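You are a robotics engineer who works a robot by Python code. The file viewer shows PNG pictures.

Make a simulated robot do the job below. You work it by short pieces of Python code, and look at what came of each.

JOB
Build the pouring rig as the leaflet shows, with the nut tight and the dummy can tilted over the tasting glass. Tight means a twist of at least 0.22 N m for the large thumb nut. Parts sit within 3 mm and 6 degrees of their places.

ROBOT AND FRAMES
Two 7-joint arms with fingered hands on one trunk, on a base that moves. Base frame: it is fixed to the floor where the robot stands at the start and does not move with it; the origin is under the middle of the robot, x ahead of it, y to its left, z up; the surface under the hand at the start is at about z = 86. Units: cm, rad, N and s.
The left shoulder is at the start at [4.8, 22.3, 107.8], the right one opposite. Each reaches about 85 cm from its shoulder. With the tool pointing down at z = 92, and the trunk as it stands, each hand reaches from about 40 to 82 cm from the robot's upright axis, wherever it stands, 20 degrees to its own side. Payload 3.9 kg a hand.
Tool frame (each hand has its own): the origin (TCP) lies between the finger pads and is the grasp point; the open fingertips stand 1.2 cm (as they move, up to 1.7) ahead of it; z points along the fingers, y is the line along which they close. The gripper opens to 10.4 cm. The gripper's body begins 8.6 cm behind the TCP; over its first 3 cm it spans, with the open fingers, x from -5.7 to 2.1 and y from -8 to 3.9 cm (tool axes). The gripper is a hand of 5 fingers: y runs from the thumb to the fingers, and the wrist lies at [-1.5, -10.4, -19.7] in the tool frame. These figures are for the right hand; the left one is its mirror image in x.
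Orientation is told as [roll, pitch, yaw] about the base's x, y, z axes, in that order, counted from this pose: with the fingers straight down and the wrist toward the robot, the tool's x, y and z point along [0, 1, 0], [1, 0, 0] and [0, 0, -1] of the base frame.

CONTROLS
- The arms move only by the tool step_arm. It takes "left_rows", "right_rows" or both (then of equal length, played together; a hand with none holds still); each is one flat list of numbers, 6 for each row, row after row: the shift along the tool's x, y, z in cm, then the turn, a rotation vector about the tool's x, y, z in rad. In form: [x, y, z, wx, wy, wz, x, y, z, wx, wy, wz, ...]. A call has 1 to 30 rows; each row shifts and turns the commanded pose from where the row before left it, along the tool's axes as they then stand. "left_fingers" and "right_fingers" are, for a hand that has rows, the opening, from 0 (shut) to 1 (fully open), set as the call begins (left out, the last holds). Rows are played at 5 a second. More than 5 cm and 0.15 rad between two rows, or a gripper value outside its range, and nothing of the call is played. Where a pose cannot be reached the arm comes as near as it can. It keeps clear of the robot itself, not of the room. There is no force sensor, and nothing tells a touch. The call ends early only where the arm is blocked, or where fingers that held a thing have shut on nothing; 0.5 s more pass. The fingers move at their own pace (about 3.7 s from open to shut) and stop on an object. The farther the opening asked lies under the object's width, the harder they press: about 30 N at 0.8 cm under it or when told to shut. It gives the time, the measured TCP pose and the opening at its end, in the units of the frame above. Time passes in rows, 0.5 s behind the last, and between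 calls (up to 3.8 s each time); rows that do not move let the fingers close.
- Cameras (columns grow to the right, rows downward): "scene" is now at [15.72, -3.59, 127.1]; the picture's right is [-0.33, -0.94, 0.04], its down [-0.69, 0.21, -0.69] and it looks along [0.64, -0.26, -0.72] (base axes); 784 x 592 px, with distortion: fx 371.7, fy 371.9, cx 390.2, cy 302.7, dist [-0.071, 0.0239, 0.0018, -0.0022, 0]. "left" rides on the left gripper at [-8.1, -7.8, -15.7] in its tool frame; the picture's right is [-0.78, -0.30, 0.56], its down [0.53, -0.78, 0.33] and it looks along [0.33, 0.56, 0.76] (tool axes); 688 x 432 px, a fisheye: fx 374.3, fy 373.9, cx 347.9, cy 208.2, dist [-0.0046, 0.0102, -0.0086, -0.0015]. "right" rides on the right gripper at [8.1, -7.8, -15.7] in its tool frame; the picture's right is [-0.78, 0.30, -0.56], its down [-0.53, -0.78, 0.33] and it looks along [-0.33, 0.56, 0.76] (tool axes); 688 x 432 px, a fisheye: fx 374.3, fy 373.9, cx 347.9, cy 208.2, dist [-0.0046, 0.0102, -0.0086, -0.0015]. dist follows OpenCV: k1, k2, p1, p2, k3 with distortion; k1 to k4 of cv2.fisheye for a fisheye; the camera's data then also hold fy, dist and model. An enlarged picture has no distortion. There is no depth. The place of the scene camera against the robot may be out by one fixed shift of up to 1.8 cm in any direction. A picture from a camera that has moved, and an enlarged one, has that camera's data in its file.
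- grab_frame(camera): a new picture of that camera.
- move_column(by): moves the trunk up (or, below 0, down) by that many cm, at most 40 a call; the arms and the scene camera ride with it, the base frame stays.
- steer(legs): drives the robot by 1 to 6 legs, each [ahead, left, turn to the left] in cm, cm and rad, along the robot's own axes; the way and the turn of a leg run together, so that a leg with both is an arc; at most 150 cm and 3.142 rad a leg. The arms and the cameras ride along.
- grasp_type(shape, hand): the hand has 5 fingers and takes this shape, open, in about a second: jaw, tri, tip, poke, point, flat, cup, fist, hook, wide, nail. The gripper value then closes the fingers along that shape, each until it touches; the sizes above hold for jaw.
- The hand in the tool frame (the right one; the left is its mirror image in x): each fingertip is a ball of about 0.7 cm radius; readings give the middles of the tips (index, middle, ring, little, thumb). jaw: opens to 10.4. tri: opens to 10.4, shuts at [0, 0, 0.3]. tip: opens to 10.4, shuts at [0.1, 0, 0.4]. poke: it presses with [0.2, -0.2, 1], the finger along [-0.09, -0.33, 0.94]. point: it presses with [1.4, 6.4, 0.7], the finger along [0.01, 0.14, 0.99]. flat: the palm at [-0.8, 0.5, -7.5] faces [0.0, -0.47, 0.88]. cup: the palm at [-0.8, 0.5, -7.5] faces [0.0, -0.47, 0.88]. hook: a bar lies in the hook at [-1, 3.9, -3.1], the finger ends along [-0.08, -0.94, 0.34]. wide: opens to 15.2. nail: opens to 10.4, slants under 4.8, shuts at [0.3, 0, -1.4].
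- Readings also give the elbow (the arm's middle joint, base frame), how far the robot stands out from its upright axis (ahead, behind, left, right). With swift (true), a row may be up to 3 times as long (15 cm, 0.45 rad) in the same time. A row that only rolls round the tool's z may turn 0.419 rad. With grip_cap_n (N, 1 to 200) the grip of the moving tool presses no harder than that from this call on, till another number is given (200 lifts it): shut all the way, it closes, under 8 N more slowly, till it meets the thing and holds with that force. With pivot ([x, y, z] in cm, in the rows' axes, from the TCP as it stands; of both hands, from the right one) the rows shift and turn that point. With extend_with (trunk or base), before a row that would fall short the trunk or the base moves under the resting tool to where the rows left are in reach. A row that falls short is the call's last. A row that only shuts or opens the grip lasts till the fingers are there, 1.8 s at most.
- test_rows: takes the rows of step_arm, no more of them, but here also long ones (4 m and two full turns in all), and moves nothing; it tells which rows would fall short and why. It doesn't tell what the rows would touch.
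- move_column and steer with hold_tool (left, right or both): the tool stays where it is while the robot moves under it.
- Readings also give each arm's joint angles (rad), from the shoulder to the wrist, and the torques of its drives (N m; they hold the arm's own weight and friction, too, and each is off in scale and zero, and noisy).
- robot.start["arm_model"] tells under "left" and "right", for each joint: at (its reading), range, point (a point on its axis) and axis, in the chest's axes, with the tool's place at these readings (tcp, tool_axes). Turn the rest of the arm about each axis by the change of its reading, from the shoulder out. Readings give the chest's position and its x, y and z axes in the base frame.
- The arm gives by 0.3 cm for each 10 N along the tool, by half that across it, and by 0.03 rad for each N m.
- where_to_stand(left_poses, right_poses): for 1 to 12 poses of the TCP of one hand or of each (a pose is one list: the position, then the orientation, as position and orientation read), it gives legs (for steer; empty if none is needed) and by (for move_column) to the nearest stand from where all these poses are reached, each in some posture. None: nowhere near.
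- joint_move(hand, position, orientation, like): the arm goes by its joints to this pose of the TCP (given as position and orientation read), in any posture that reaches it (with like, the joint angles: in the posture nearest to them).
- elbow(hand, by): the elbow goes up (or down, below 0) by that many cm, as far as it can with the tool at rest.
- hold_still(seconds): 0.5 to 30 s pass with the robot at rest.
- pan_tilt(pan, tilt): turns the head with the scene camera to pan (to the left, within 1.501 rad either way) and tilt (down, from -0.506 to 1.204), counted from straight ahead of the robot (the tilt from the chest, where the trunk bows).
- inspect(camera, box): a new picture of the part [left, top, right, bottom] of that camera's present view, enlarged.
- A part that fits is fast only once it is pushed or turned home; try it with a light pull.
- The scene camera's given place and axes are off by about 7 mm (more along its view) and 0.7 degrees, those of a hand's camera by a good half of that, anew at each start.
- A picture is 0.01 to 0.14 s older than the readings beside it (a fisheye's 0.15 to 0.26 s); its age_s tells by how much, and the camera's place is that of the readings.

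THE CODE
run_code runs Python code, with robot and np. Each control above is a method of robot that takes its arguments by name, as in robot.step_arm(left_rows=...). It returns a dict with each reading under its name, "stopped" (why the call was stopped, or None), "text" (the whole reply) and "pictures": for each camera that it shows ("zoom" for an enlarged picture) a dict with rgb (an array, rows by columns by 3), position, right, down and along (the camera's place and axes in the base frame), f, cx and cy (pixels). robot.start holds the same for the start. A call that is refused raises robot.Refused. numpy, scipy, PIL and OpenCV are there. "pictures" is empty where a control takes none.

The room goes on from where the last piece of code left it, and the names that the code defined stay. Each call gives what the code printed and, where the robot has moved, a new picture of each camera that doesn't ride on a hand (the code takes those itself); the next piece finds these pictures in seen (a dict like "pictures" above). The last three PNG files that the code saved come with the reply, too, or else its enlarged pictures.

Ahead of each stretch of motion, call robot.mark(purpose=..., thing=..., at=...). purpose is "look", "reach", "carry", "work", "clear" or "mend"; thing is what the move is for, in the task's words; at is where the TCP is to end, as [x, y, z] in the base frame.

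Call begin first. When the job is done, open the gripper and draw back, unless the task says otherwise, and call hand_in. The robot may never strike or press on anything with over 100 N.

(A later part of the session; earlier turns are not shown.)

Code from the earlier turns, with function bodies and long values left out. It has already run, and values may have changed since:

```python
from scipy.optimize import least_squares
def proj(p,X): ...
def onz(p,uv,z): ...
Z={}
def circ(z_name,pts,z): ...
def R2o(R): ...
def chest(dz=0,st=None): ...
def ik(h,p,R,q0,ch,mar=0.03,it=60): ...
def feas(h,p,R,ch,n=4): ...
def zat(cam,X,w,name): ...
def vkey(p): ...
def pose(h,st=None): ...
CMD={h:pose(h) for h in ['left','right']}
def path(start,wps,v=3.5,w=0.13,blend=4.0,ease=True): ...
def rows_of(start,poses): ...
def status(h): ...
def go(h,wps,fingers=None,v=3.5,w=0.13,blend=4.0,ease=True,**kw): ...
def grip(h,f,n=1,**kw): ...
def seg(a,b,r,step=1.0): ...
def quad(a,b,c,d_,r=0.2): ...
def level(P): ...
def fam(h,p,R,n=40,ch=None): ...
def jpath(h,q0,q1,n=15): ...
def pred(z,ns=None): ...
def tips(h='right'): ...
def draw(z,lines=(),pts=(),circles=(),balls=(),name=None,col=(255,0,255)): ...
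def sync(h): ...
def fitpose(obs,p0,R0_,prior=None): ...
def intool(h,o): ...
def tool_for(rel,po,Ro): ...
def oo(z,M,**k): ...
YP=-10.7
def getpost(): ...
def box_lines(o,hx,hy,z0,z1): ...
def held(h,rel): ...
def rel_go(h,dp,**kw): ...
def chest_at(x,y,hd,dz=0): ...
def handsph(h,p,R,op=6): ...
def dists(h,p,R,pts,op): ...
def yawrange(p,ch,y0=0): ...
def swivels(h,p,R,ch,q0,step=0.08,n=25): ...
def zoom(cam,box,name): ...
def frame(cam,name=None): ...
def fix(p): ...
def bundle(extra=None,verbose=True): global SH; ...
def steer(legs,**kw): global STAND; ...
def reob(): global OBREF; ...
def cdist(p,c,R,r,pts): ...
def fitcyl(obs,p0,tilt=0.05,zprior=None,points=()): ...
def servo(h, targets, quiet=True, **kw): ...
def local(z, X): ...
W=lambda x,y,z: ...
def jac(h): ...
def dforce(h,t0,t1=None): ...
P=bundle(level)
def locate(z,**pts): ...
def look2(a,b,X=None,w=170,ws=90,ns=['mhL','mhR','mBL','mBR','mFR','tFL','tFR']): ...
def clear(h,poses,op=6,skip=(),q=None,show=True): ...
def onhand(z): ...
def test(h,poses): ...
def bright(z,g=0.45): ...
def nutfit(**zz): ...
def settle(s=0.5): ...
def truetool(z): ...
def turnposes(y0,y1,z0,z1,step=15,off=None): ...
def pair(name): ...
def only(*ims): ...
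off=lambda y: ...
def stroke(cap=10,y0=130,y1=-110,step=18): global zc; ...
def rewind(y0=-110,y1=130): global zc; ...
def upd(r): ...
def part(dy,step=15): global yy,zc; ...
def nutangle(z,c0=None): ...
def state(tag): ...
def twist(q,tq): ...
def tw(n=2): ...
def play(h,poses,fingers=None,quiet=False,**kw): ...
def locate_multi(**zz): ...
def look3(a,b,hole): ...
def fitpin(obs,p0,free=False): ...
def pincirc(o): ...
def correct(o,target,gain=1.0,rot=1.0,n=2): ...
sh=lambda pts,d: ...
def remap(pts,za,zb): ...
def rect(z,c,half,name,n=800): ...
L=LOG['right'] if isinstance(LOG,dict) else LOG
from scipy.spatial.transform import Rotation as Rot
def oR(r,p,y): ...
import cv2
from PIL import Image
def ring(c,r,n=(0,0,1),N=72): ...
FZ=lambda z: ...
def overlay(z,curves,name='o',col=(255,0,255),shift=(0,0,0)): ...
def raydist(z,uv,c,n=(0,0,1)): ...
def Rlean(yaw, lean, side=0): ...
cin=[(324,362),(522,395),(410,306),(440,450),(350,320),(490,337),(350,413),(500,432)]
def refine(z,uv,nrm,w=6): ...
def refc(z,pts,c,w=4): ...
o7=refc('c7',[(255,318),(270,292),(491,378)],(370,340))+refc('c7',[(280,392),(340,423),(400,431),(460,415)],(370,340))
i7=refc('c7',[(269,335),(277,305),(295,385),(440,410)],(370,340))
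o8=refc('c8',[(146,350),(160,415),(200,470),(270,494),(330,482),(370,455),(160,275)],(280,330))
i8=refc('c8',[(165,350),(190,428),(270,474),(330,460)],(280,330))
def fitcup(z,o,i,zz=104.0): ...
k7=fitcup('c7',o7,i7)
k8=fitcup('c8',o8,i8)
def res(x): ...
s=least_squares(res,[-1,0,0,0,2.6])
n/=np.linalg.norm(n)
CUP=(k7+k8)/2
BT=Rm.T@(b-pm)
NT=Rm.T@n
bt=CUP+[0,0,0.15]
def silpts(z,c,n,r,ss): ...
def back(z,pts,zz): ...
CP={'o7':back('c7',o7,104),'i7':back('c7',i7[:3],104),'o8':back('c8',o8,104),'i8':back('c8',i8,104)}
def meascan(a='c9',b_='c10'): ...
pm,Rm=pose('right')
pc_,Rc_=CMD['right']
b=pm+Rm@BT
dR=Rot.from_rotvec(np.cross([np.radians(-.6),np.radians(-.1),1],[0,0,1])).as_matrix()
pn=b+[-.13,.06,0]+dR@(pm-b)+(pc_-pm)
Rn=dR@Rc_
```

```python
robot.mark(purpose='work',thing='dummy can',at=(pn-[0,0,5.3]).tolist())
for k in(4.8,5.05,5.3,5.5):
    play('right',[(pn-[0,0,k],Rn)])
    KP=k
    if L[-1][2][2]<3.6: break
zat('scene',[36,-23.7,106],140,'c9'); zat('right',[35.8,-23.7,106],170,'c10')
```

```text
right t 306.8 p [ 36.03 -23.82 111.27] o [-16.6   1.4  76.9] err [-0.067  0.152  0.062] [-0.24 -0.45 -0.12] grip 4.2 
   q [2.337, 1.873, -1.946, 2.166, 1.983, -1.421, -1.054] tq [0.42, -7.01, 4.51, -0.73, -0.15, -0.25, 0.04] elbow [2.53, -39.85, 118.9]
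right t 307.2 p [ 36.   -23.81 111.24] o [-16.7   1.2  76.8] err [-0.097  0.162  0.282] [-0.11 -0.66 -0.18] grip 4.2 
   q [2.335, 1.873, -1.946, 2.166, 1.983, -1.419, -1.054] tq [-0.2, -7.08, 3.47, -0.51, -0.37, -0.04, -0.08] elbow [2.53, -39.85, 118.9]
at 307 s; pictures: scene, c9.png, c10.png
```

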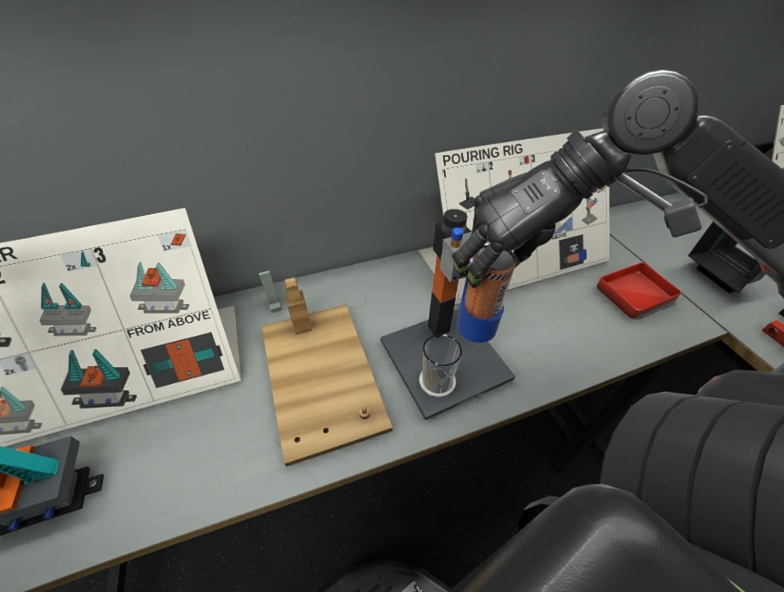

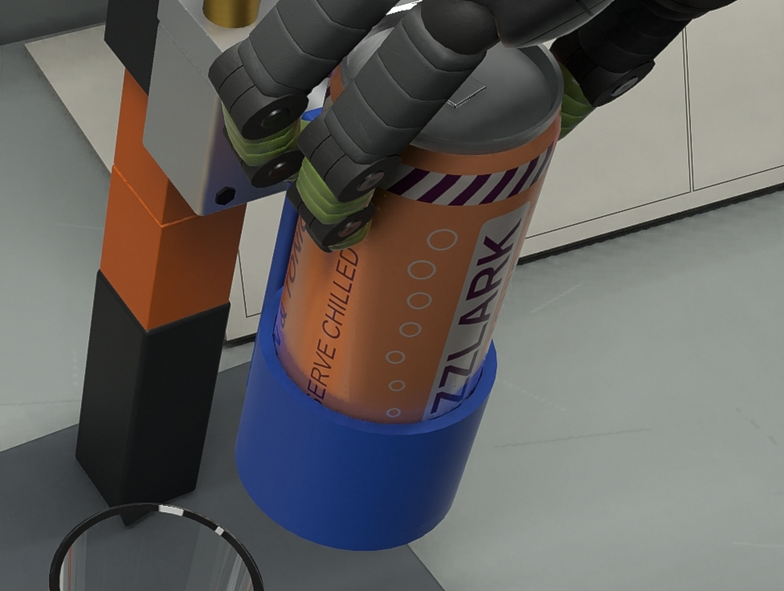

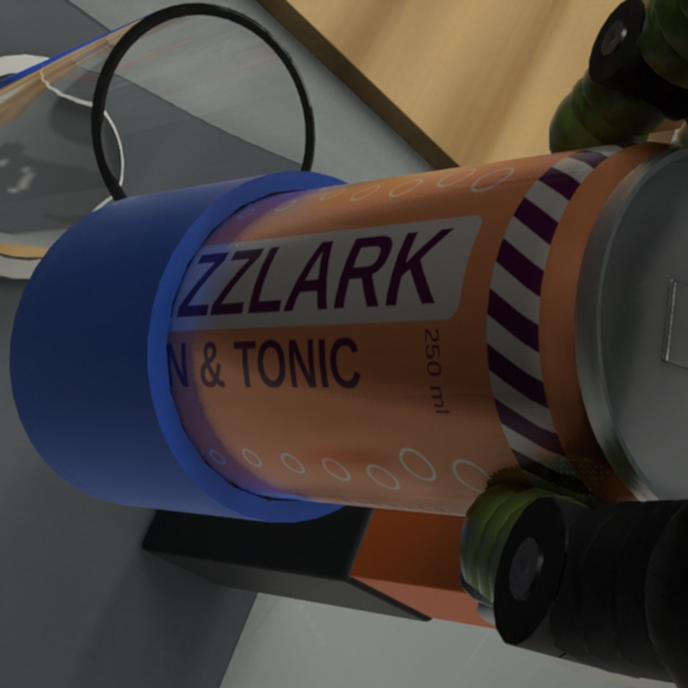

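```python
zat('scene',[36,-23.7,108],140,'c11'); zat('right',[35.8,-23.7,109],230,'c12')
f=FZ('cup0')
ci=refc('cup0',cin,(423,378)); cc=circ('cup0',ci,104.0); print(cc)
def zoncyl(z,uv,c,r,far):
    f=FZ(z);o=np.array(f['position']); d_=np.array(onz(f,uv,0))-o
    a=d_[:2]@d_[:2];b=2*(o[:2]-c[:2])@d_[:2];c_=((o[:2]-c[:2])**2).sum()-r*r
    t=(-b+(1 if far else -1)*np.sqrt(b*b-4*a*c_))/2/a
    return (o+t*d_)[2]
im=Image.fromarray(np.clip(Z['cup0']['rgb'][280:590,270:560].astype(float)*2.0,0,255).astype(np.uint8)).resize((870,930),Image.BICUBIC);im.save('o.png')
for u in [(390,404),(420,408),(450,421)]:
    u=refine('cup0',u,(0,1),5);print('floor',u,zoncyl('cup0',u,cc[0],cc[1]/2,True))
for u in [(400,568),(350,556),(450,560)]:
    u=refine('cup0',u,(0,1),5);print('bottom',u,zoncyl('cup0',u,cc[0],cc[1]/2+.33,False))
```

```text
(array([ 36.168, -23.937]), np.float64(5.385), 0.006)
floor [390.   403.75] 99.80664150022494
floor [420.  409.5] 99.82625280200278
floor [450.   423.75] 99.84032352716869
bottom [400. 568.] 99.17591274246149
bottom [350.   555.75] 99.16394167236653
bottom [450.  560.5] 99.19448606479679
at 307 s; pictures: c11.png, c12.png, o.png
```

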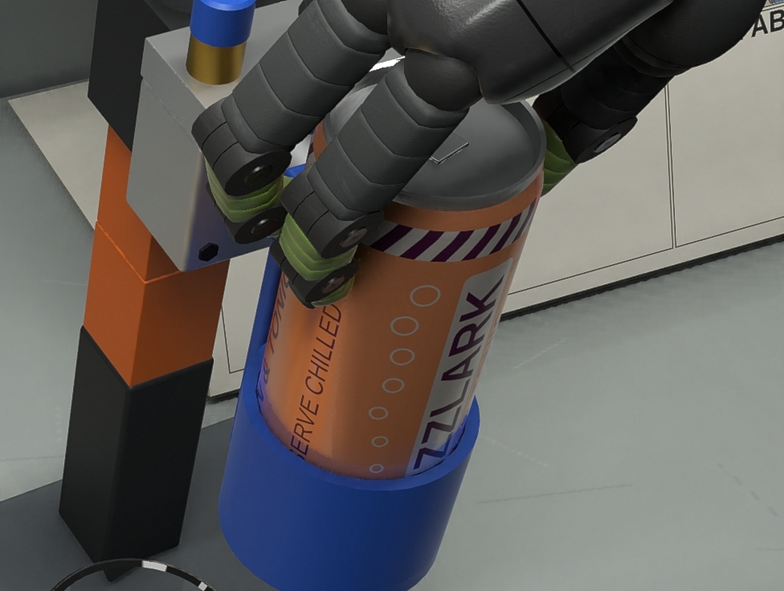

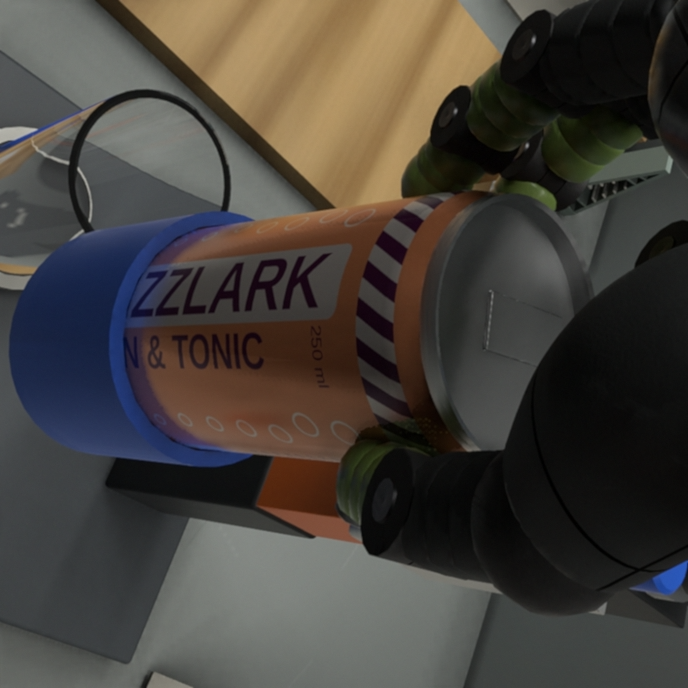

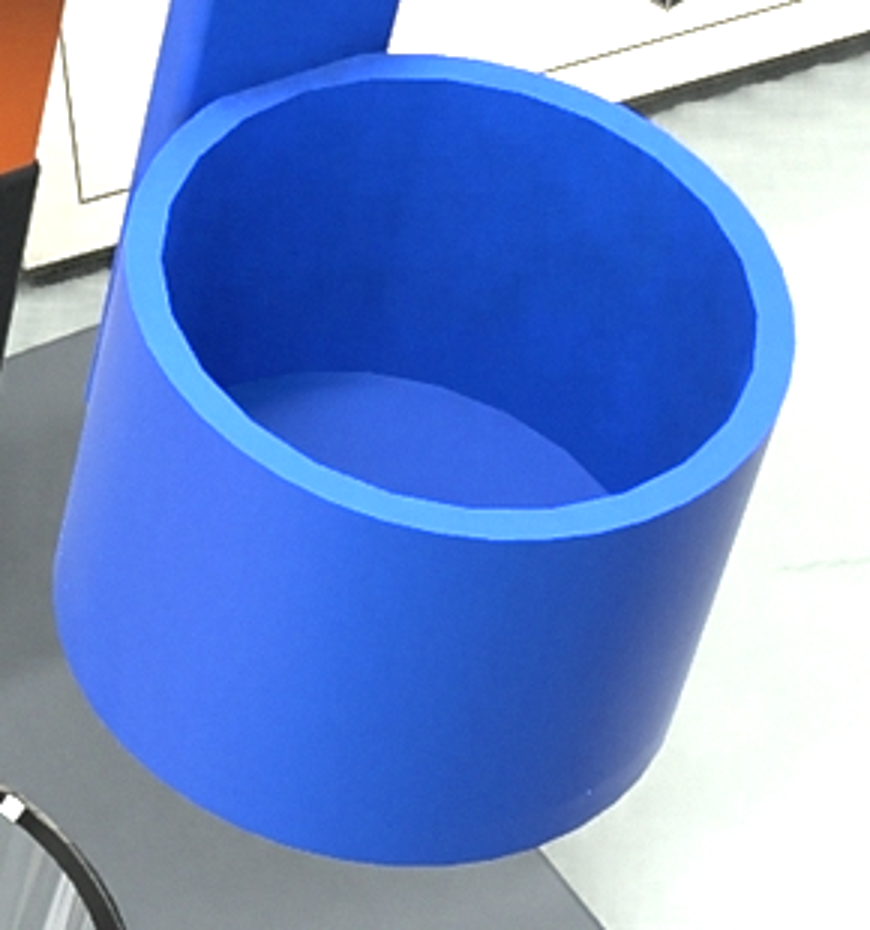

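```python
robot.mark(purpose='work',thing='dummy can',at=(pn-[0,0,4.18]).tolist())
play('right',[(pn-[0,0,4.55],Rn),(pn-[0,0,4.18],Rn)])
zat('scene',[36,-23.7,108],140,'c13'); zat('right',[35.8,-23.7,109],230,'c14')
```

```text
right t 308.0 p [ 35.98 -23.81 111.39] o [-16.3   1.3  76.9] err [-0.117  0.162 -0.438] [-0.13 -0.24 -0.07] grip 4.16 
   q [2.332, 1.868, -1.939, 2.164, 1.988, -1.424, -1.047] tq [4.12, -9.27, 7.99, -1.76, 0.48, 0.98, -0.06] elbow [2.83, -39.7, 118.87]
at 308 s; pictures: scene, c13.png, c14.png
```

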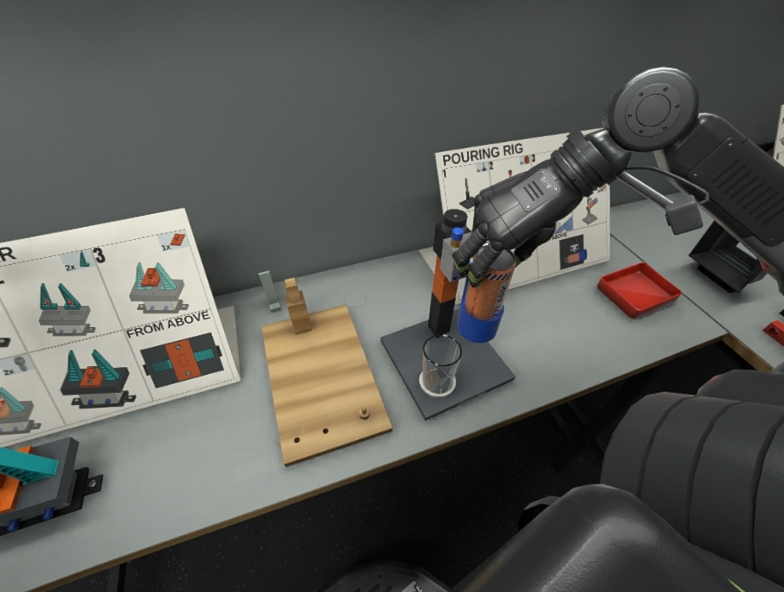

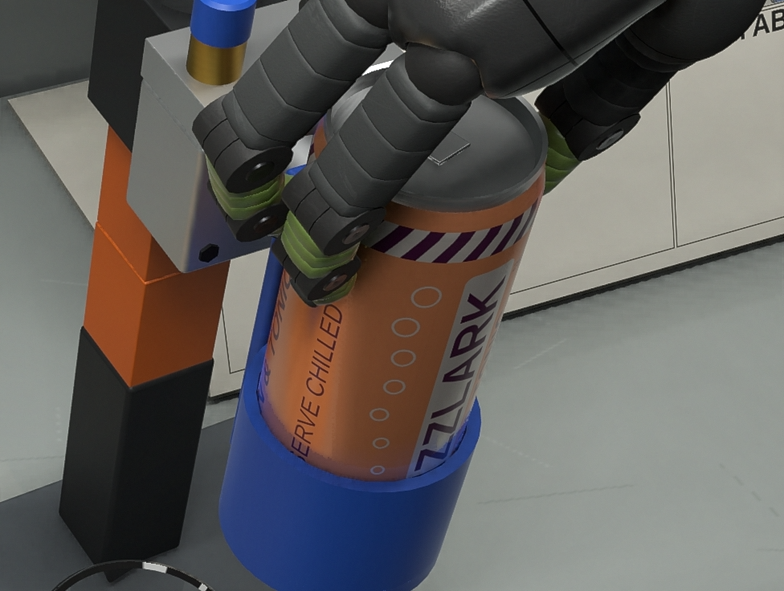

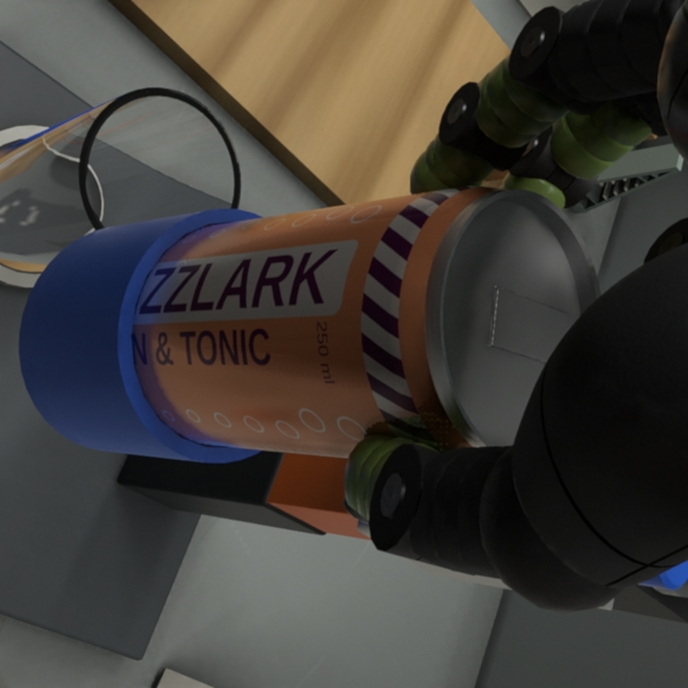

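```python
HY=np.radians(-13.45); hx=np.array([np.cos(HY),np.sin(HY),0]); hy=np.array([-np.sin(HY),np.cos(HY),0]); ez=np.array([0,0,1.])
PO=np.array([45.82,-26.06,0])
def onplane(z,uv,p,n):
    f=FZ(z);o=np.array(f['position']); d_=np.array(onz(f,uv,0))-o
    return o+d_*((p-o)@n)/(d_@n)
F0=P['mFL']
hp=np.array([onplane('cup0',u,F0,hx) for u in refc('cup0',[(330,165),(335,148),(347,133),(362,125),(378,124),(335,181)],(362,158),3)])
sc=np.array([onplane('cup0',u,F0-.1*hx,hx) for u in[(295,150),(435,110),(280,234)]])
print('screws',np.round((sc-PO)@hy,2),np.round(sc[:,2],2))
yz=np.c_[(hp-PO)@hy,hp[:,2]]
s_=least_squares(lambda x:np.linalg.norm(yz-x[:2],axis=1)-x[2],[0,107.7,1]);print('hub',s_.x,s_.fun)
print('cup in head',(CUP-PO)@hx,(CUP-PO)@hy)
t_=tips();print(t_)
s_=least_squares(lambda x:np.linalg.norm(t_[[0,1,4],:2]-x[:2],axis=1)-x[2],[36,-24,3.3]);print(s_.x)
pm,Rm=pose('right'); print('can axis at grip',pm+Rm@BT+11.3*(Rm@NT))
print('thumb rel cup',(t_[4]-CUP)@hx,(t_[4]-CUP)@hy)
```

```text
screws [ 2.12 -2.25  2.09] [109.26 109.3  106.17]
hub [ -0.163 108.298   1.022] [-0.006 -0.016  0.038 -0.023  0.002  0.005]
cup in head -9.889226541245627 -0.13853126662373286
[[ 35.802 -20.9   110.676]
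 [ 37.647 -21.429 111.177]
 [ 36.512 -24.147 118.438]
 [ 37.399 -24.487 119.248]
 [ 35.434 -27.026 111.157]]
[ 35.917 -23.981   3.083]
can axis at grip [ 36.101 -23.893 111.171]
thumb rel cup 0.012761547053386004 -3.216719416337974
at 308 s; pictures: none, as the robot has not moved
```

```python
HUB=np.array([*CUP[:2],108.3])
TH=np.array([0,-4.44,0.25])
ERR=np.array([-.08,.13,-.2])
def tpose(th,rr=3.3):
    a=np.radians(th); s=3.6-0.55*th/105
    c=HUB+hy*(s*np.sin(a)-rr*np.cos(a))+ez*(s*np.cos(a)+rr*np.sin(a))
    return (c-Rn@TH-ERR,Rn)
pu=pn-[0,0,4.45]
print(pu,tpose(0)[0],tpose(105)[0])
full=[tpose(t) for t in np.arange(0,111,5)]
test('right',full); clear('right',full,op=7.3,skip=('can',))
robot.mark(purpose='work',thing='dummy can',at=tpose(105)[0].tolist())
p1=tpose(0,3.75)[0]
rows=[(pu,Rn)]*3+[(pu+(p1-pu)*k,Rn) for k in(.15,.4,.7,1)]+[tpose(0),tpose(6)]
play('right',rows,fingers=0.70)
print(np.round(tips()-HUB,2))
zat('scene',[36,-23,107],190,'c13'); zat('right',[35.8,-23.7,108],230,'c14')
```

```text
[ 36.097 -23.972 111.558] [ 36.413 -22.888 112.244] [ 38.064 -15.982 111.042]
every row is in reach
{('post', 'hand'): (6.2, 0), ('head', 'hand'): (3.3, 21), ('pins', 'hand'): (2.7, 0)} q [ 2.287  1.672 -2.026  2.294  1.917 -1.168 -0.814] elbow [  7.342 -40.804 123.01 ]
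right t 310.3 p [ 36.58 -22.48 112.1 ] o [-16.3   1.3  76.9] err [ 0.076  0.027 -0.438] [-0.13 -0.24 -0.07] grip 7.51 
   q [2.327, 1.826, -1.93, 2.182, 1.995, -1.395, -0.998] tq [4.28, -9.15, 6.92, -0.41, 0.91, 1.01, 0.07] elbow [3.99, -40.27, 119.88]
[[ 0.63  5.74  3.12]
 [ 2.3   5.54  3.52]
 [ 1.1   0.67  9.9 ]
 [ 1.94  0.34 10.78]
 [-0.58 -3.26  3.6 ]]
at 310 s; pictures: scene, c13.png, c14.png
```

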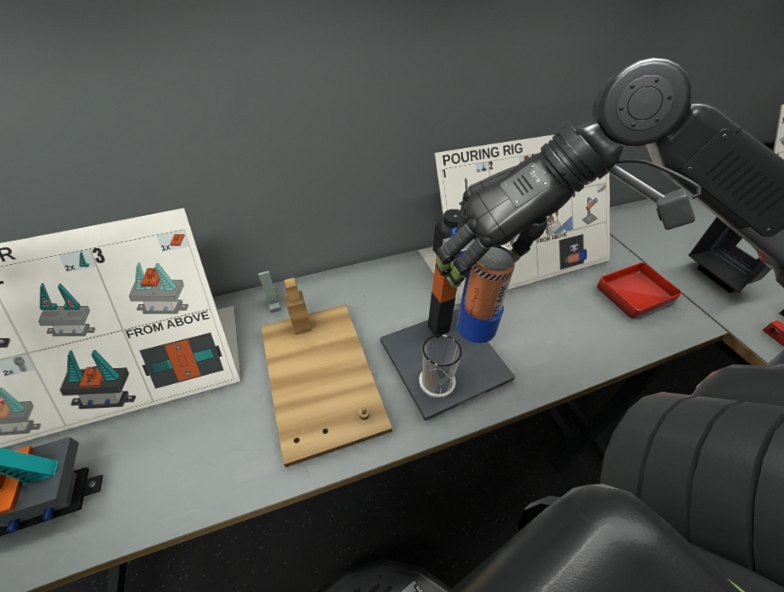

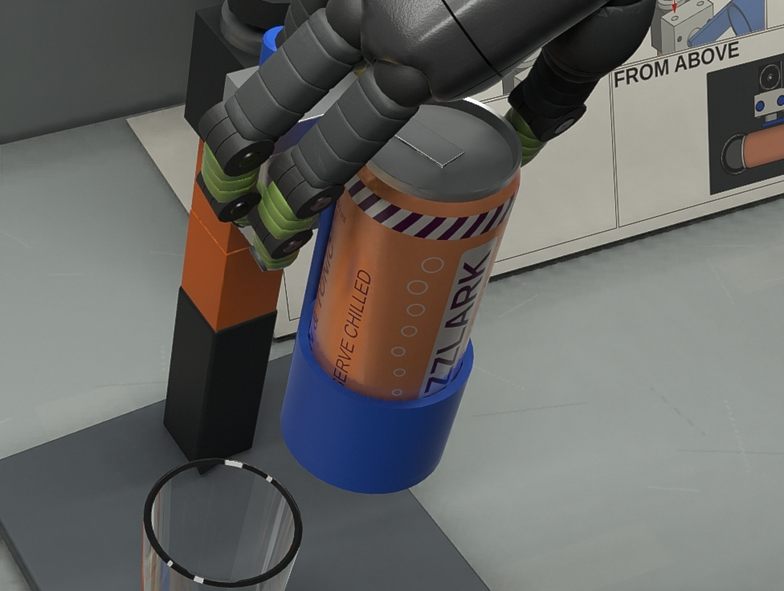

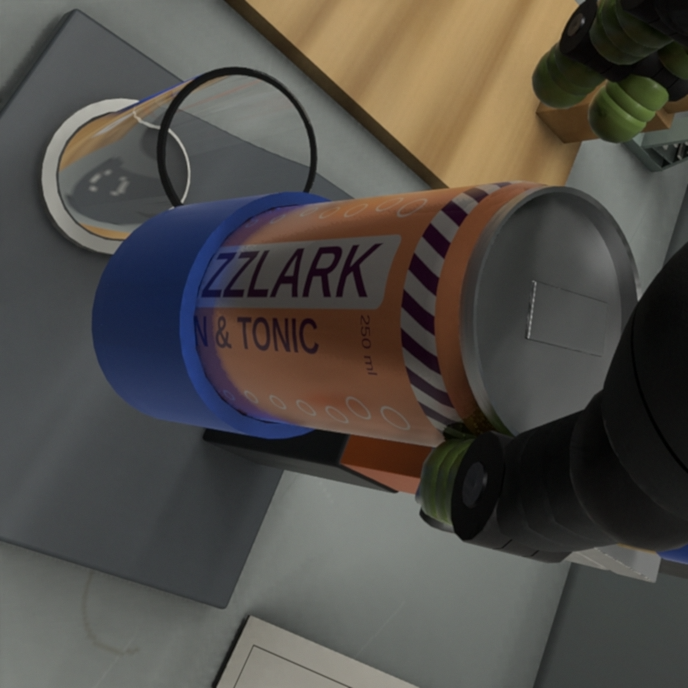

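```python
def cradle(th,yaw=-13.45,sh=(0,0,0)):
    a=np.radians(th);y=np.radians(yaw);hx=np.array([np.cos(y),np.sin(y),0]);hy=np.array([-np.sin(y),np.cos(y),0])
    c=PO+hx*(-9.89)+hy*(-0.14)+ez*108.3+np.array(sh); n=hy*np.sin(a)+ez*np.cos(a)
    return c,n
def projN(f,X): return np.array([proj(f,x) for x in X]).reshape(-1,2)
def cupangle(z,th0,span=20):
    im=Z[z]['rgb'].astype(float); f=FZ(z)
    blue=((im[...,2]>1.6*im[...,0]+8)&(im[...,2]>1.35*im[...,1])).astype(np.float32)
    best=[]
    for th in np.arange(th0-span,th0+span+.1,.5):
        c,n=cradle(th)
        m=np.zeros(blue.shape,np.uint8)
        cv2.fillConvexPoly(m,cv2.convexHull(np.round(projN(f,np.vstack([ring(c-4.3*n,3.03,n,32),ring(c-9.12*n,3.03,n,32)]))).astype(np.int32)),1)
        if (np.array(f['position'])-(c-4.3*n))@n>0:
            cv2.fillConvexPoly(m,cv2.convexHull(np.round(projN(f,np.vstack([ring(c-4.3*n,2.65,n,32),ring(c+4*n,2.65,n,32)]))).astype(np.int32)),0)
        best.append(((m*(2*blue-1)).sum(),th))
    return max(best)[1]
print(cupangle('c13',0,8))
play('right',[tpose(9),tpose(13)])
zat('scene',[36,-23,107],190,'c13'); print(cupangle('c13',5,12))
```

```text
0.5
right t 311.3 p [ 36.73 -22.08 112.57] o [-16.4   1.3  76.9] err [ 0.113 -0.047 -0.258] [-0.16 -0.35 -0.07] grip 7.4 
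   q [2.328, 1.81, -1.923, 2.19, 1.998, -1.389, -0.977] tq [4.07, -9.28, 6.77, -0.5, 1.06, 1.07, 0.05] elbow [4.36, -40.15, 120.1]
9.0
at 311 s; pictures: scene, c13.png
```

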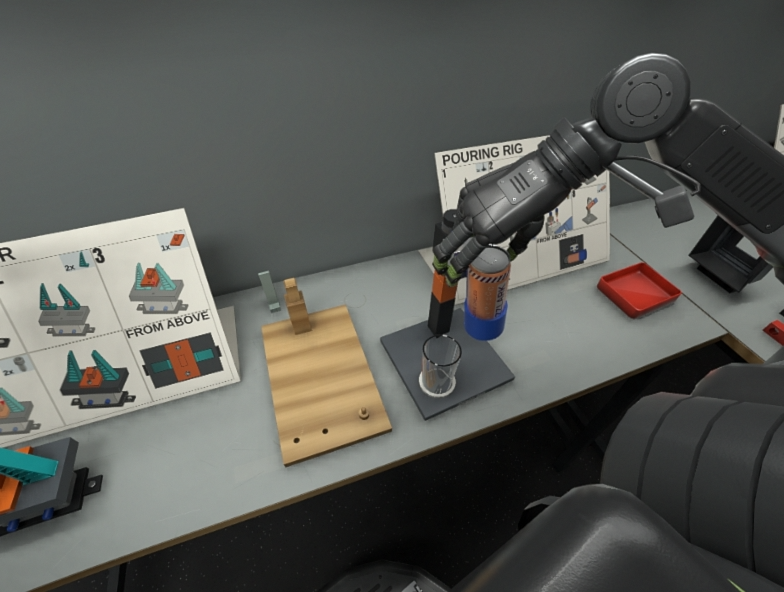

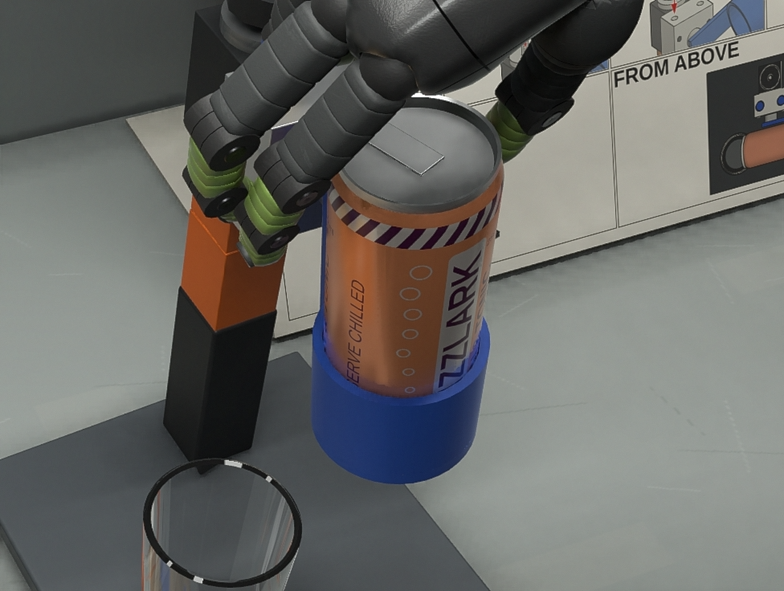

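```python
rows=[]
for i,t in enumerate(np.linspace(19,96,12)):
    ERR=np.array([-.08+.16*min(1,(i+1)/5),.13-.13*min(1,(i+1)/5),-.2])
    rows.append(tpose(t))
play('right',rows)
print(np.round(tips()-HUB,2))
zat('scene',[36,-24.5,107],210,'c13'); print(cupangle('c13',90,20))
zat('right',[35.8,-24.7,108],330,'c14')
```

```text
right t 314.3 p [ 37.89 -16.09 111.56] o [-16.6   1.8  77. ] err [ 0.073  0.127 -0.042] [-0.69 -0.35 -0.  ] grip 7.19 
   q [2.258, 1.681, -1.953, 2.302, 1.929, -1.199, -0.806] tq [2.73, -7.01, 4.76, -1.14, 0.44, 0.47, 0.14] elbow [7.05, -40.57, 122.92]
[[ 1.93 12.13  2.54]
 [ 3.6  11.93  2.94]
 [ 2.4   7.12  9.37]
 [ 3.24  6.8  10.25]
 [ 0.85  3.75  3.11]]
103.5
at 314 s; pictures: scene, c13.png, c14.png
```

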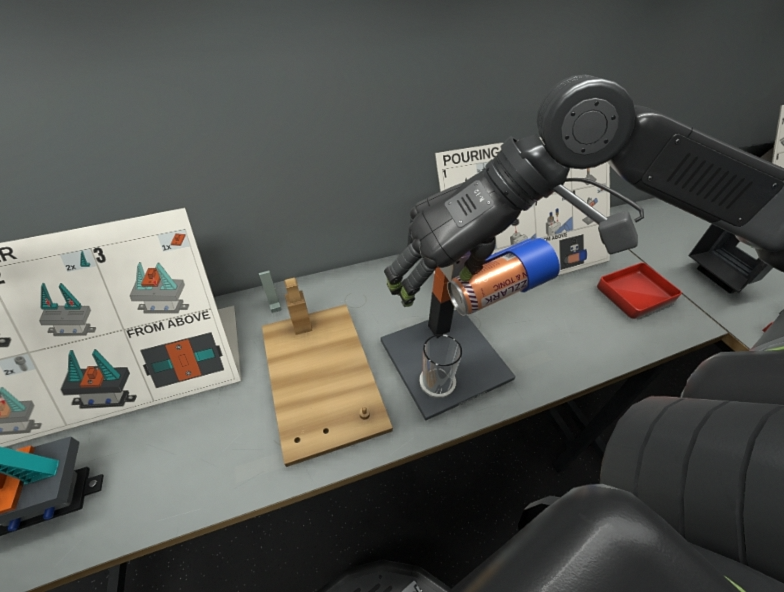

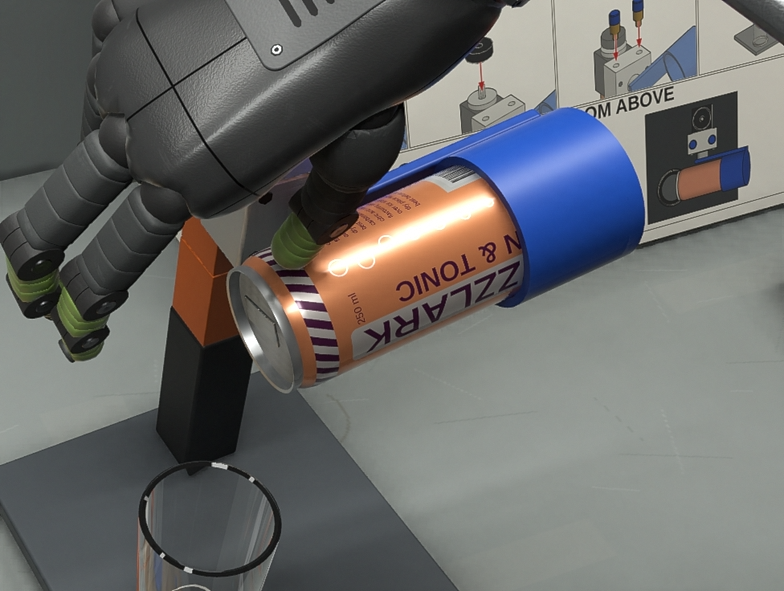

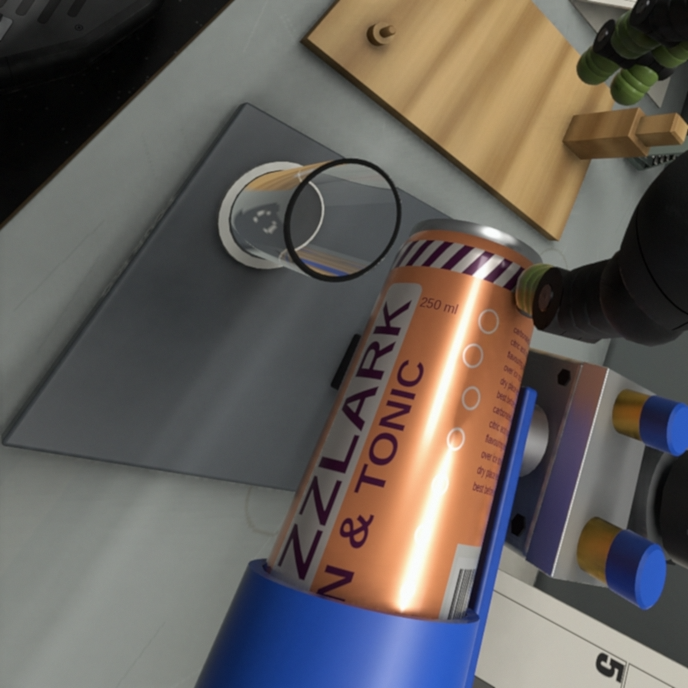

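```python
Image.fromarray(Z['lf2']['rgb'][115:495,240:500]).resize((260*3,380*3),Image.BICUBIC).save('o1.png')
Image.fromarray(Z['lf1']['rgb'][90:470,230:540]).resize((310*3,380*3),Image.BICUBIC).save('o2.png')
Image.fromarray(Z['c2']['rgb'][190:540,245:470]).resize((225*3,350*3),Image.BICUBIC).save('o.png')
```

```text
at 314 s; pictures: o1.png, o2.png, o.png
```

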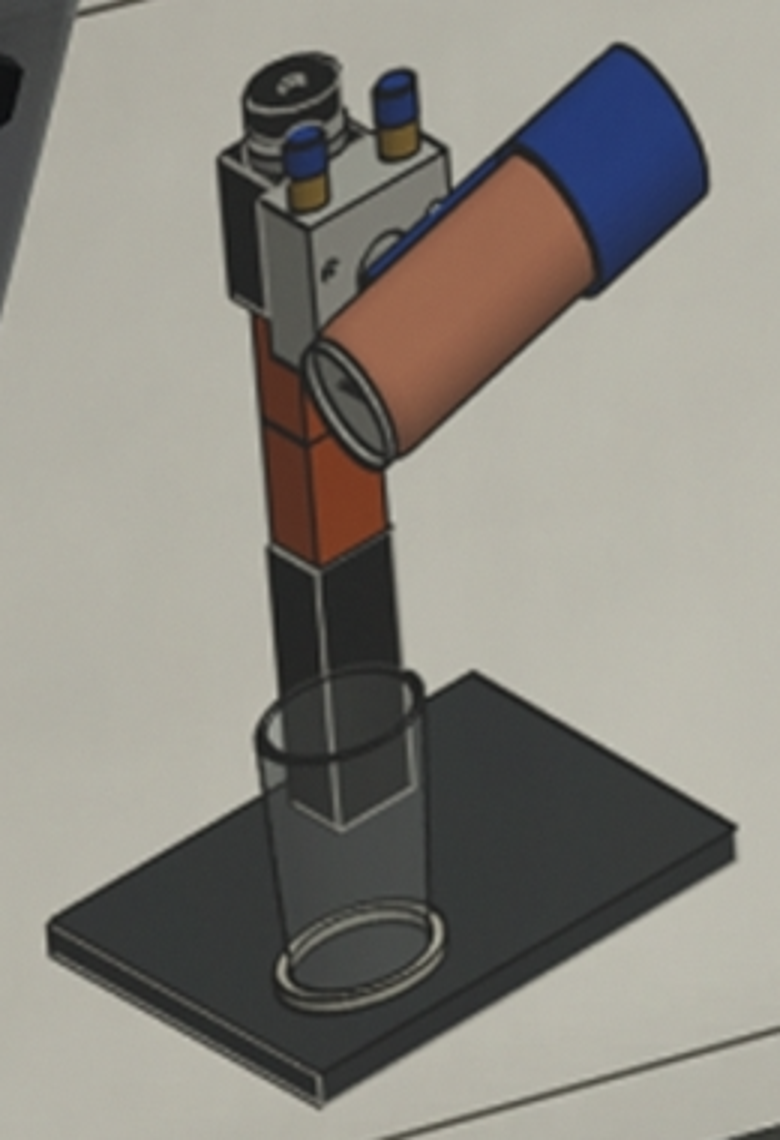

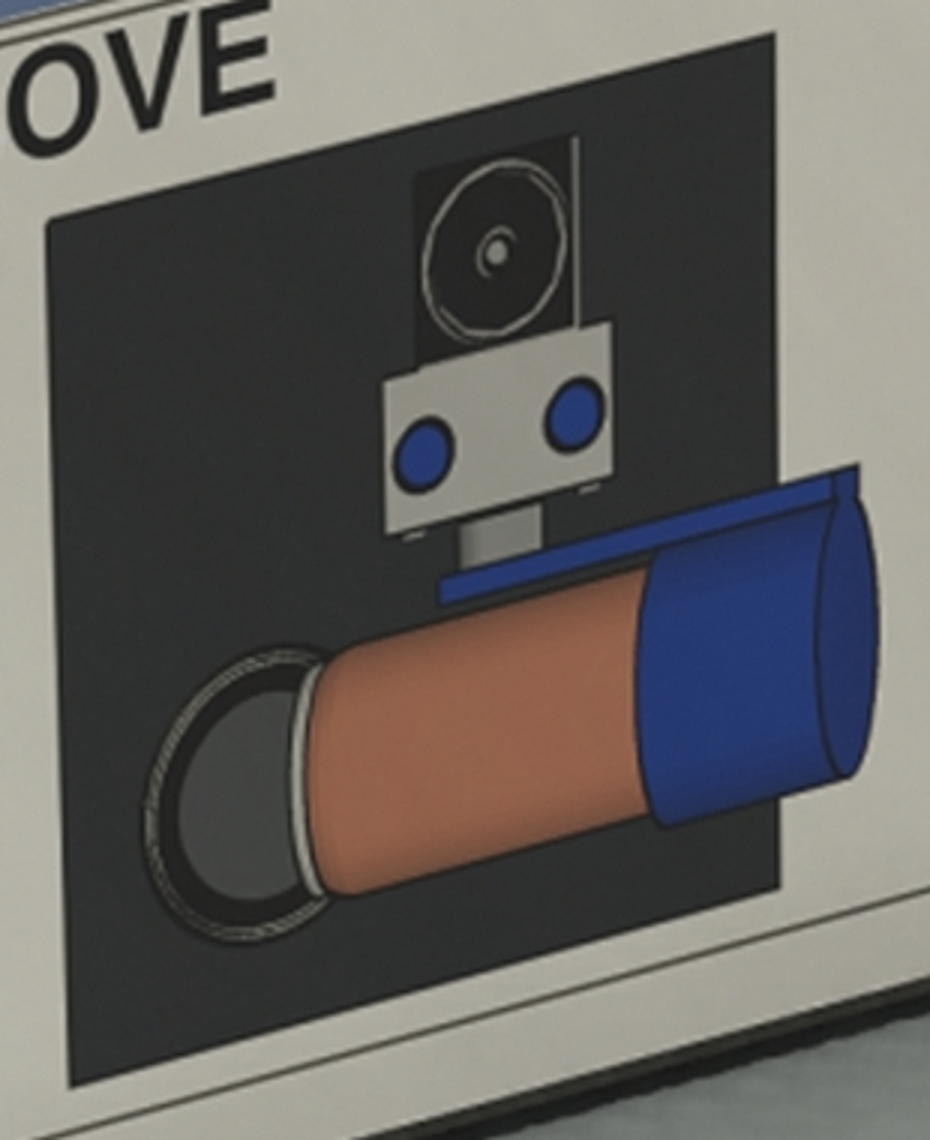

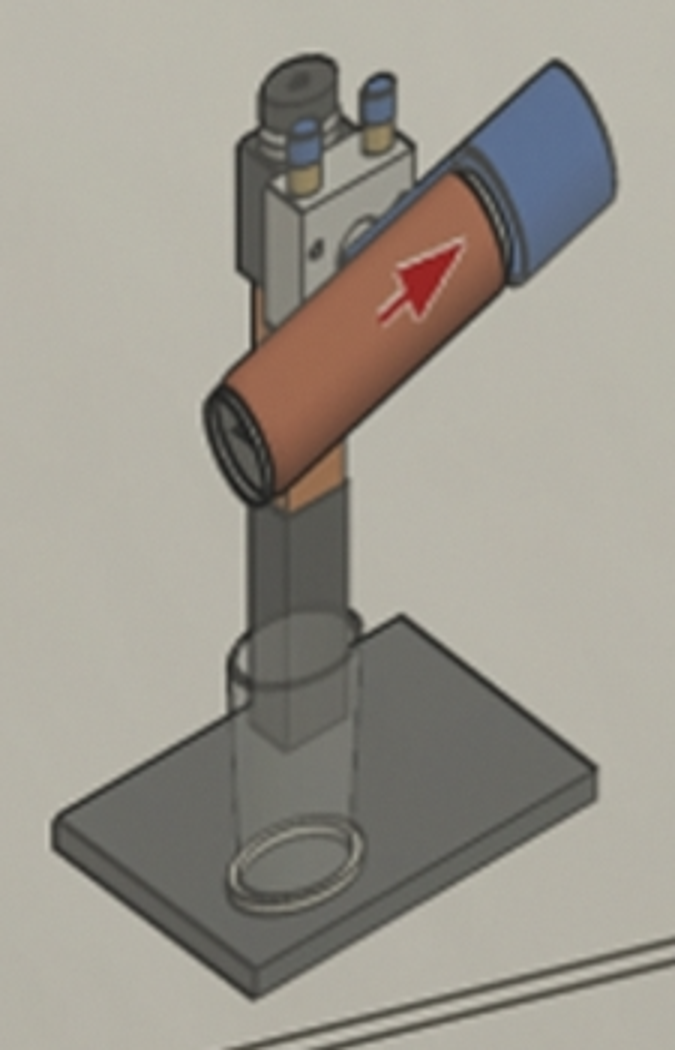

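```python
YPr=np.radians(YP); sx=np.array([np.cos(YPr),np.sin(YPr),0]); sy=np.array([-np.sin(YPr),np.cos(YPr),0])
def S_(X): return np.array([(X-PO)@sx,(X-PO)@sy,X[2]])
def Hd(X): return np.array([(X-PO)@hx,(X-PO)@hy,X[2]])
print({k:np.round(S_(P[k]),2).tolist() for k in('pFL','pFR','pBL','pBR')})
print({k:np.round(Hd(P[k]),2).tolist() for k in('mFL','mFR','mBL','mBR','mhL','mhR','mkBL','mkBR')})
Hh=cv2.getPerspectiveTransform(np.float32([(47,222),(775,33),(779,886),(71,1087)]),np.float32([S_(P[k])[:2] for k in('pBL','pBR','pFR','pFL')]))
tv=lambda *u: cv2.perspectiveTransform(np.float32([u]),Hh)[0]
print('top view: stud, pins, blockFL,FR',tv((496,252),(423,455),(575,415),(386,536),(613,475)))
e=tv((816,655),(879,620),(843,778),(290,800),(637,700));print(e, np.degrees(np.arcsin(abs(e[0,1]-e[1,1])/6.06)))
# slanted views: projective camera from known points, then the angle from the can's outline
def dlt(X,u,aff_w=30):
    X=np.array(X,float);u=np.array(u,float);X0=X.mean(0)
    A=np.linalg.lstsq(np.c_[X-X0,np.ones(len(X))],u,rcond=None)[0]
    def pr(x,Xs): 
        Y=np.atleast_2d(Xs)-X0; return (np.c_[Y,np.ones(len(Y))]@x[:8].reshape(4,2))/(1+Y@x[8:11]/1000)[:,None]
    s=least_squares(lambda x:np.r_[(pr(x,X)-u).ravel(),x[8:]*.3],np.r_[A.ravel(),0,0,0]);print('rms',np.sqrt((s.fun**2).mean()),s.x[8:])
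    return lambda Xs:pr(s.x,Xs)
X=[S_(P[k]) for k in('pBL','pFL','pFR','pBR')]+[(0,0,113.0),(-3.75,1.9,113.4),(-3.75,-1.9,113.4),(-5.25,2.87,111.04),(-5.25,-2.87,111.04),(-2.05,2.87,111.04)]
for nm,u,mouth,lines in(('final',[(50,922),(324,1071),(735,827),(474,674),(292,83),(305,137),(395,82),(305,225),(446,148),(260,200)],(351,403),[((345,315),(510,158)),((415,452),(595,276))]),
                        ('step8',[(55,820),(255,965),(596,768),(403,617),(299,80),(305,128),(378,84),(302,211),(414,146),(265,181)],None,[((240,363),(450,176)),((290,490),(505,283))])):
    pr_=dlt(X,u)
    ths=np.arange(90,125,.25)
    for a,b in lines:
        dd=np.array(b)-np.array(a); an=np.arctan2(dd[1],dd[0])
        er=[]
        for t in ths:
            n=np.array([0,np.sin(np.radians(t)),np.cos(np.radians(t))]);c=np.array([-9.89,0,108.3]);q=pr_([c+4*n,c-4*n]);dq=q[1]-q[0];er.append(abs(np.arctan2(dq[1],dq[0])-an))
        print(nm,'line',ths[np.argmin(er)])
    if mouth:
        er=[np.linalg.norm(pr_([np.array([-9.89,0,108.3])+4.85*np.array([0,np.sin(np.radians(t)),np.cos(np.radians(t))])])[0]-mouth) for t in ths];print('mouth',ths[np.argmin(er)],min(er))
```

```text
{'pFL': [-14.87, 10.89, 87.33], 'pFR': [-14.83, -6.93, 87.33], 'pBL': [2.88, 10.85, 87.32], 'pBR': [2.87, -6.91, 87.34]}
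{'mFL': [-5.25, 2.8, 111.04], 'mFR': [-5.25, -2.9, 111.05], 'mBL': [-2.02, 2.86, 110.97], 'mBR': [-2.02, -2.92, 110.98], 'mhL': [-3.77, 1.86, 111.01], 'mhR': [-3.76, -1.92, 111.02], 'mkBL': [1.94, 1.98, 110.79], 'mkBR': [1.98, -1.97, 110.77]}
top view: stud, pins, blockFL,FR [[-0.069  0.02 ]
 [-3.795  1.889]
 [-3.81  -1.878]
 [-5.247  2.834]
 [-5.252 -2.808]]
[[-10.154  -7.891]
 [ -9.783  -9.498]
 [-12.915  -8.573]
 [-10.153   5.325]
 [-10.063  -3.355]] 15.375783
rms 1.3829500975219093 [-1.251 -0.252 -0.462]
final line 106.25
final line 107.5
mouth 104.0 5.466827028097885
rms 0.3704166654366154 [-1.503  0.226 -0.158]
step8 line 103.5
step8 line 106.5
at 314 s; pictures: none, as the robot has not moved
```

```python
zat('scene',[36,-24.5,107],150,'c13'); zat('right',[38.5,-25.5,109.5],330,'c14')
def showc(z,th,yaw=-13.45,sh=(0,0,0),nm='o'):
    c,n=cradle(th,yaw,sh)
    overlay(z,[ring(c+4.85*n,2.5,n),ring(c-4.3*n,3.03,n),ring(c-9.12*n,3.03,n),ring(c+3.9*n,2.65,n),np.array([P[k] for k in('mFL','mFR','mBR','mBL','mFL')])+sh],nm)
showc('c13',104,nm='o1');showc('c14',104,nm='o2')
```

```text
at 314 s; pictures: c14.png, o1.png, o2.png
```

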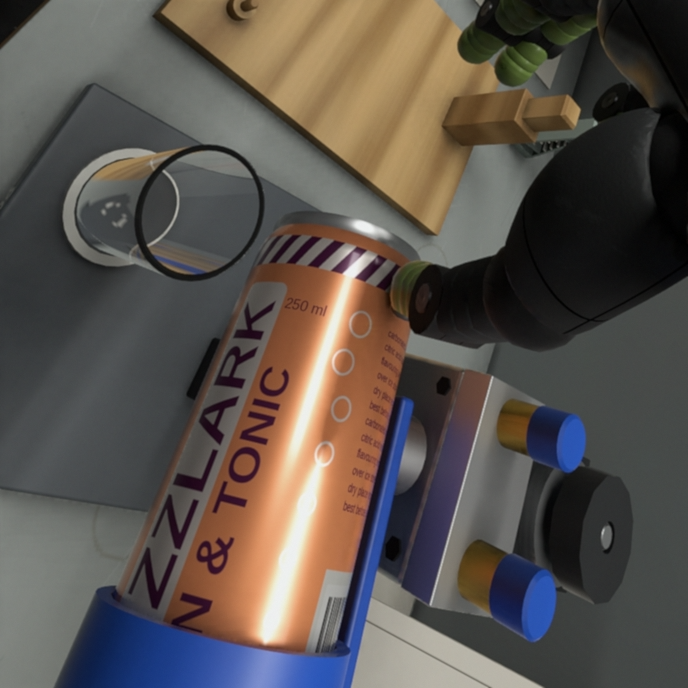

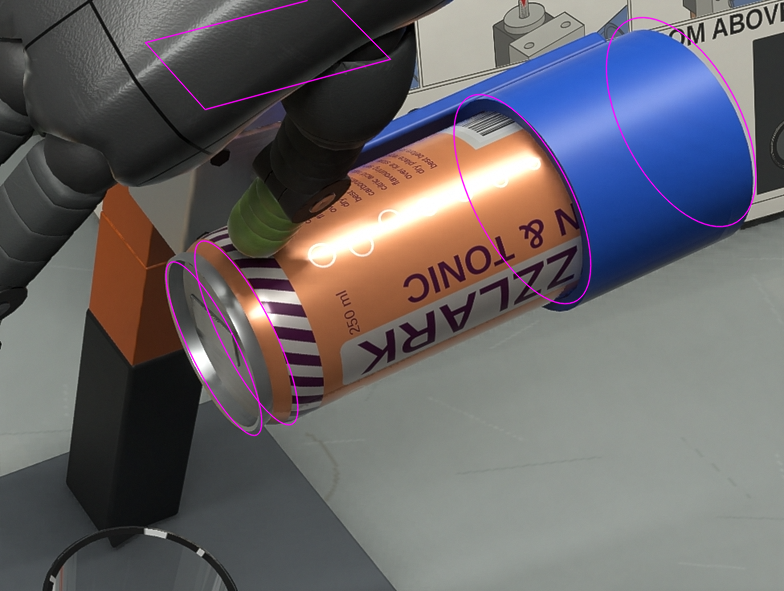

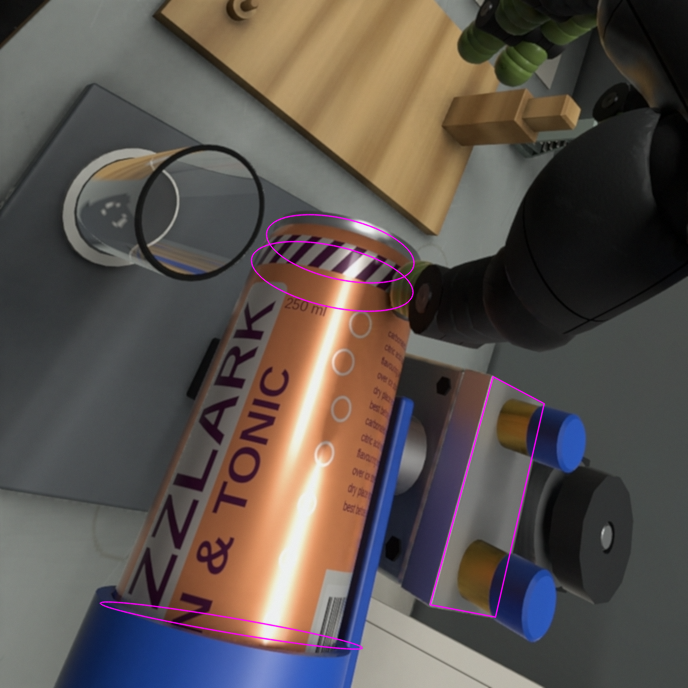

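```python
def polyd(uv,C):
    a=C[:-1];b=C[1:];t=np.clip(((uv-a)*(b-a)).sum(1)/((b-a)**2).sum(1),0,1);dd=np.linalg.norm(a+t[:,None]*(b-a)-uv,axis=1).min()
    return dd*(-1 if cv2.pointPolygonTest(C.astype(np.float32),(float(uv[0]),float(uv[1])),False)>0 else 1)
def fitcr(obs,th0=103,yaw0=-13.45,yw=1.0):
    zs=sorted({o[0] for o in obs})
    def res(x):
        r=[]
        for z,kind,pts in obs:
            sh=x[3+3*zs.index(z):6+3*zs.index(z)]; c,n=cradle(x[0],x[1],sh); f=FZ(z)
            k=f['f']/np.linalg.norm(c-np.array(f['position']))
            if kind in('can','cup'): r+=[k*(raydist(z,u,c,n)-(2.65 if kind=='can' else 3.03)) for u in pts]
            elif kind=='head':
                y=np.radians(x[1]);a=np.array([np.cos(y),np.sin(y),0]);b=np.array([-np.sin(y),np.cos(y),0])
                for nm,u in pts: h=Hd(P[nm]); r+=list(np.ravel(proj(f,PO+a*h[0]+b*h[1]+ez*h[2]+sh))-u)
            elif kind=='fixed':
                for nm,u in pts: r+=list(np.ravel(proj(f,P[nm]+sh))-u)
            else:
                C=projN(f,{'mouth':ring(c+x[2]*n,2.5,n),'bottom':ring(c-9.12*n,3.03,n),'lip':ring(c-4.3*n,3.03,n)}[kind]); r+=[polyd(np.array(u),C) for u in pts]
        return np.r_[r,x[3:]/.1,(x[1]-yaw0)*yw]
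    s=least_squares(res,np.r_[th0,yaw0,4.85,np.zeros(3*len(zs))],loss='soft_l1',f_scale=1.5)
    print('tilt %.1f yaw %.2f mouth s %.2f'%tuple(s.x[:3]),np.round(s.x[3:],2),'sd',np.round(np.sqrt(np.diag(np.linalg.pinv(s.jac.T@s.jac)))[:3],2));print(np.round(s.fun,1));return s.x
obs=[('c13','can',[refine('c13',u,(.4,1),5) for u in[(330,404),(400,372),(470,339),(530,311)]]),
('c13','cup',[refine('c13',u,(.4,1),5) for u in[(590,299),(650,271),(720,239)]]),
('c13','bottom',refc('c13',[(660,34),(715,87),(742,140),(753,190)],(670,130))),
('c13','mouth',[refine('c13',u,m,4) for u,m in[((166,285),(1,0)),((180,342),(1,-.4)),((205,392),(1,-.7)),((240,428),(1,-1.5))]]),
('c14','can',[refine('c14',u,(1,.4),5) for u in[(243,290),(232,320),(180,445),(130,565),(405,362),(400,385)]]),
('c14','cup',[refine('c14',u,(1,.4),5) for u in[(90,608),(62,675)]]),
('c14','head',[('mFL',(491,375)),('mFR',(429,605))])]
x_=fitcr(obs)
```

```text
tilt 100.5 yaw -13.46 mouth s 4.89 [ 0.03  0.01 -0.01  0.03 -0.02 -0.03] sd [0.59 0.41 0.06]
[ 1.6  0.4 -0.  -0.5  0.1 -0.5 -1.   0.5 -0.8  0.6 -0.2 -1.  -0.6  4.8 -0.1 -5.1 -4.6 -4.   0.7  0.3  0.1  2.1  2.4  1.3  1.7  0.4 -0.7  0.3  0.1
 -0.1  0.3 -0.2 -0.3 -0. ]
at 314 s; pictures: none, as the robot has not moved
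```

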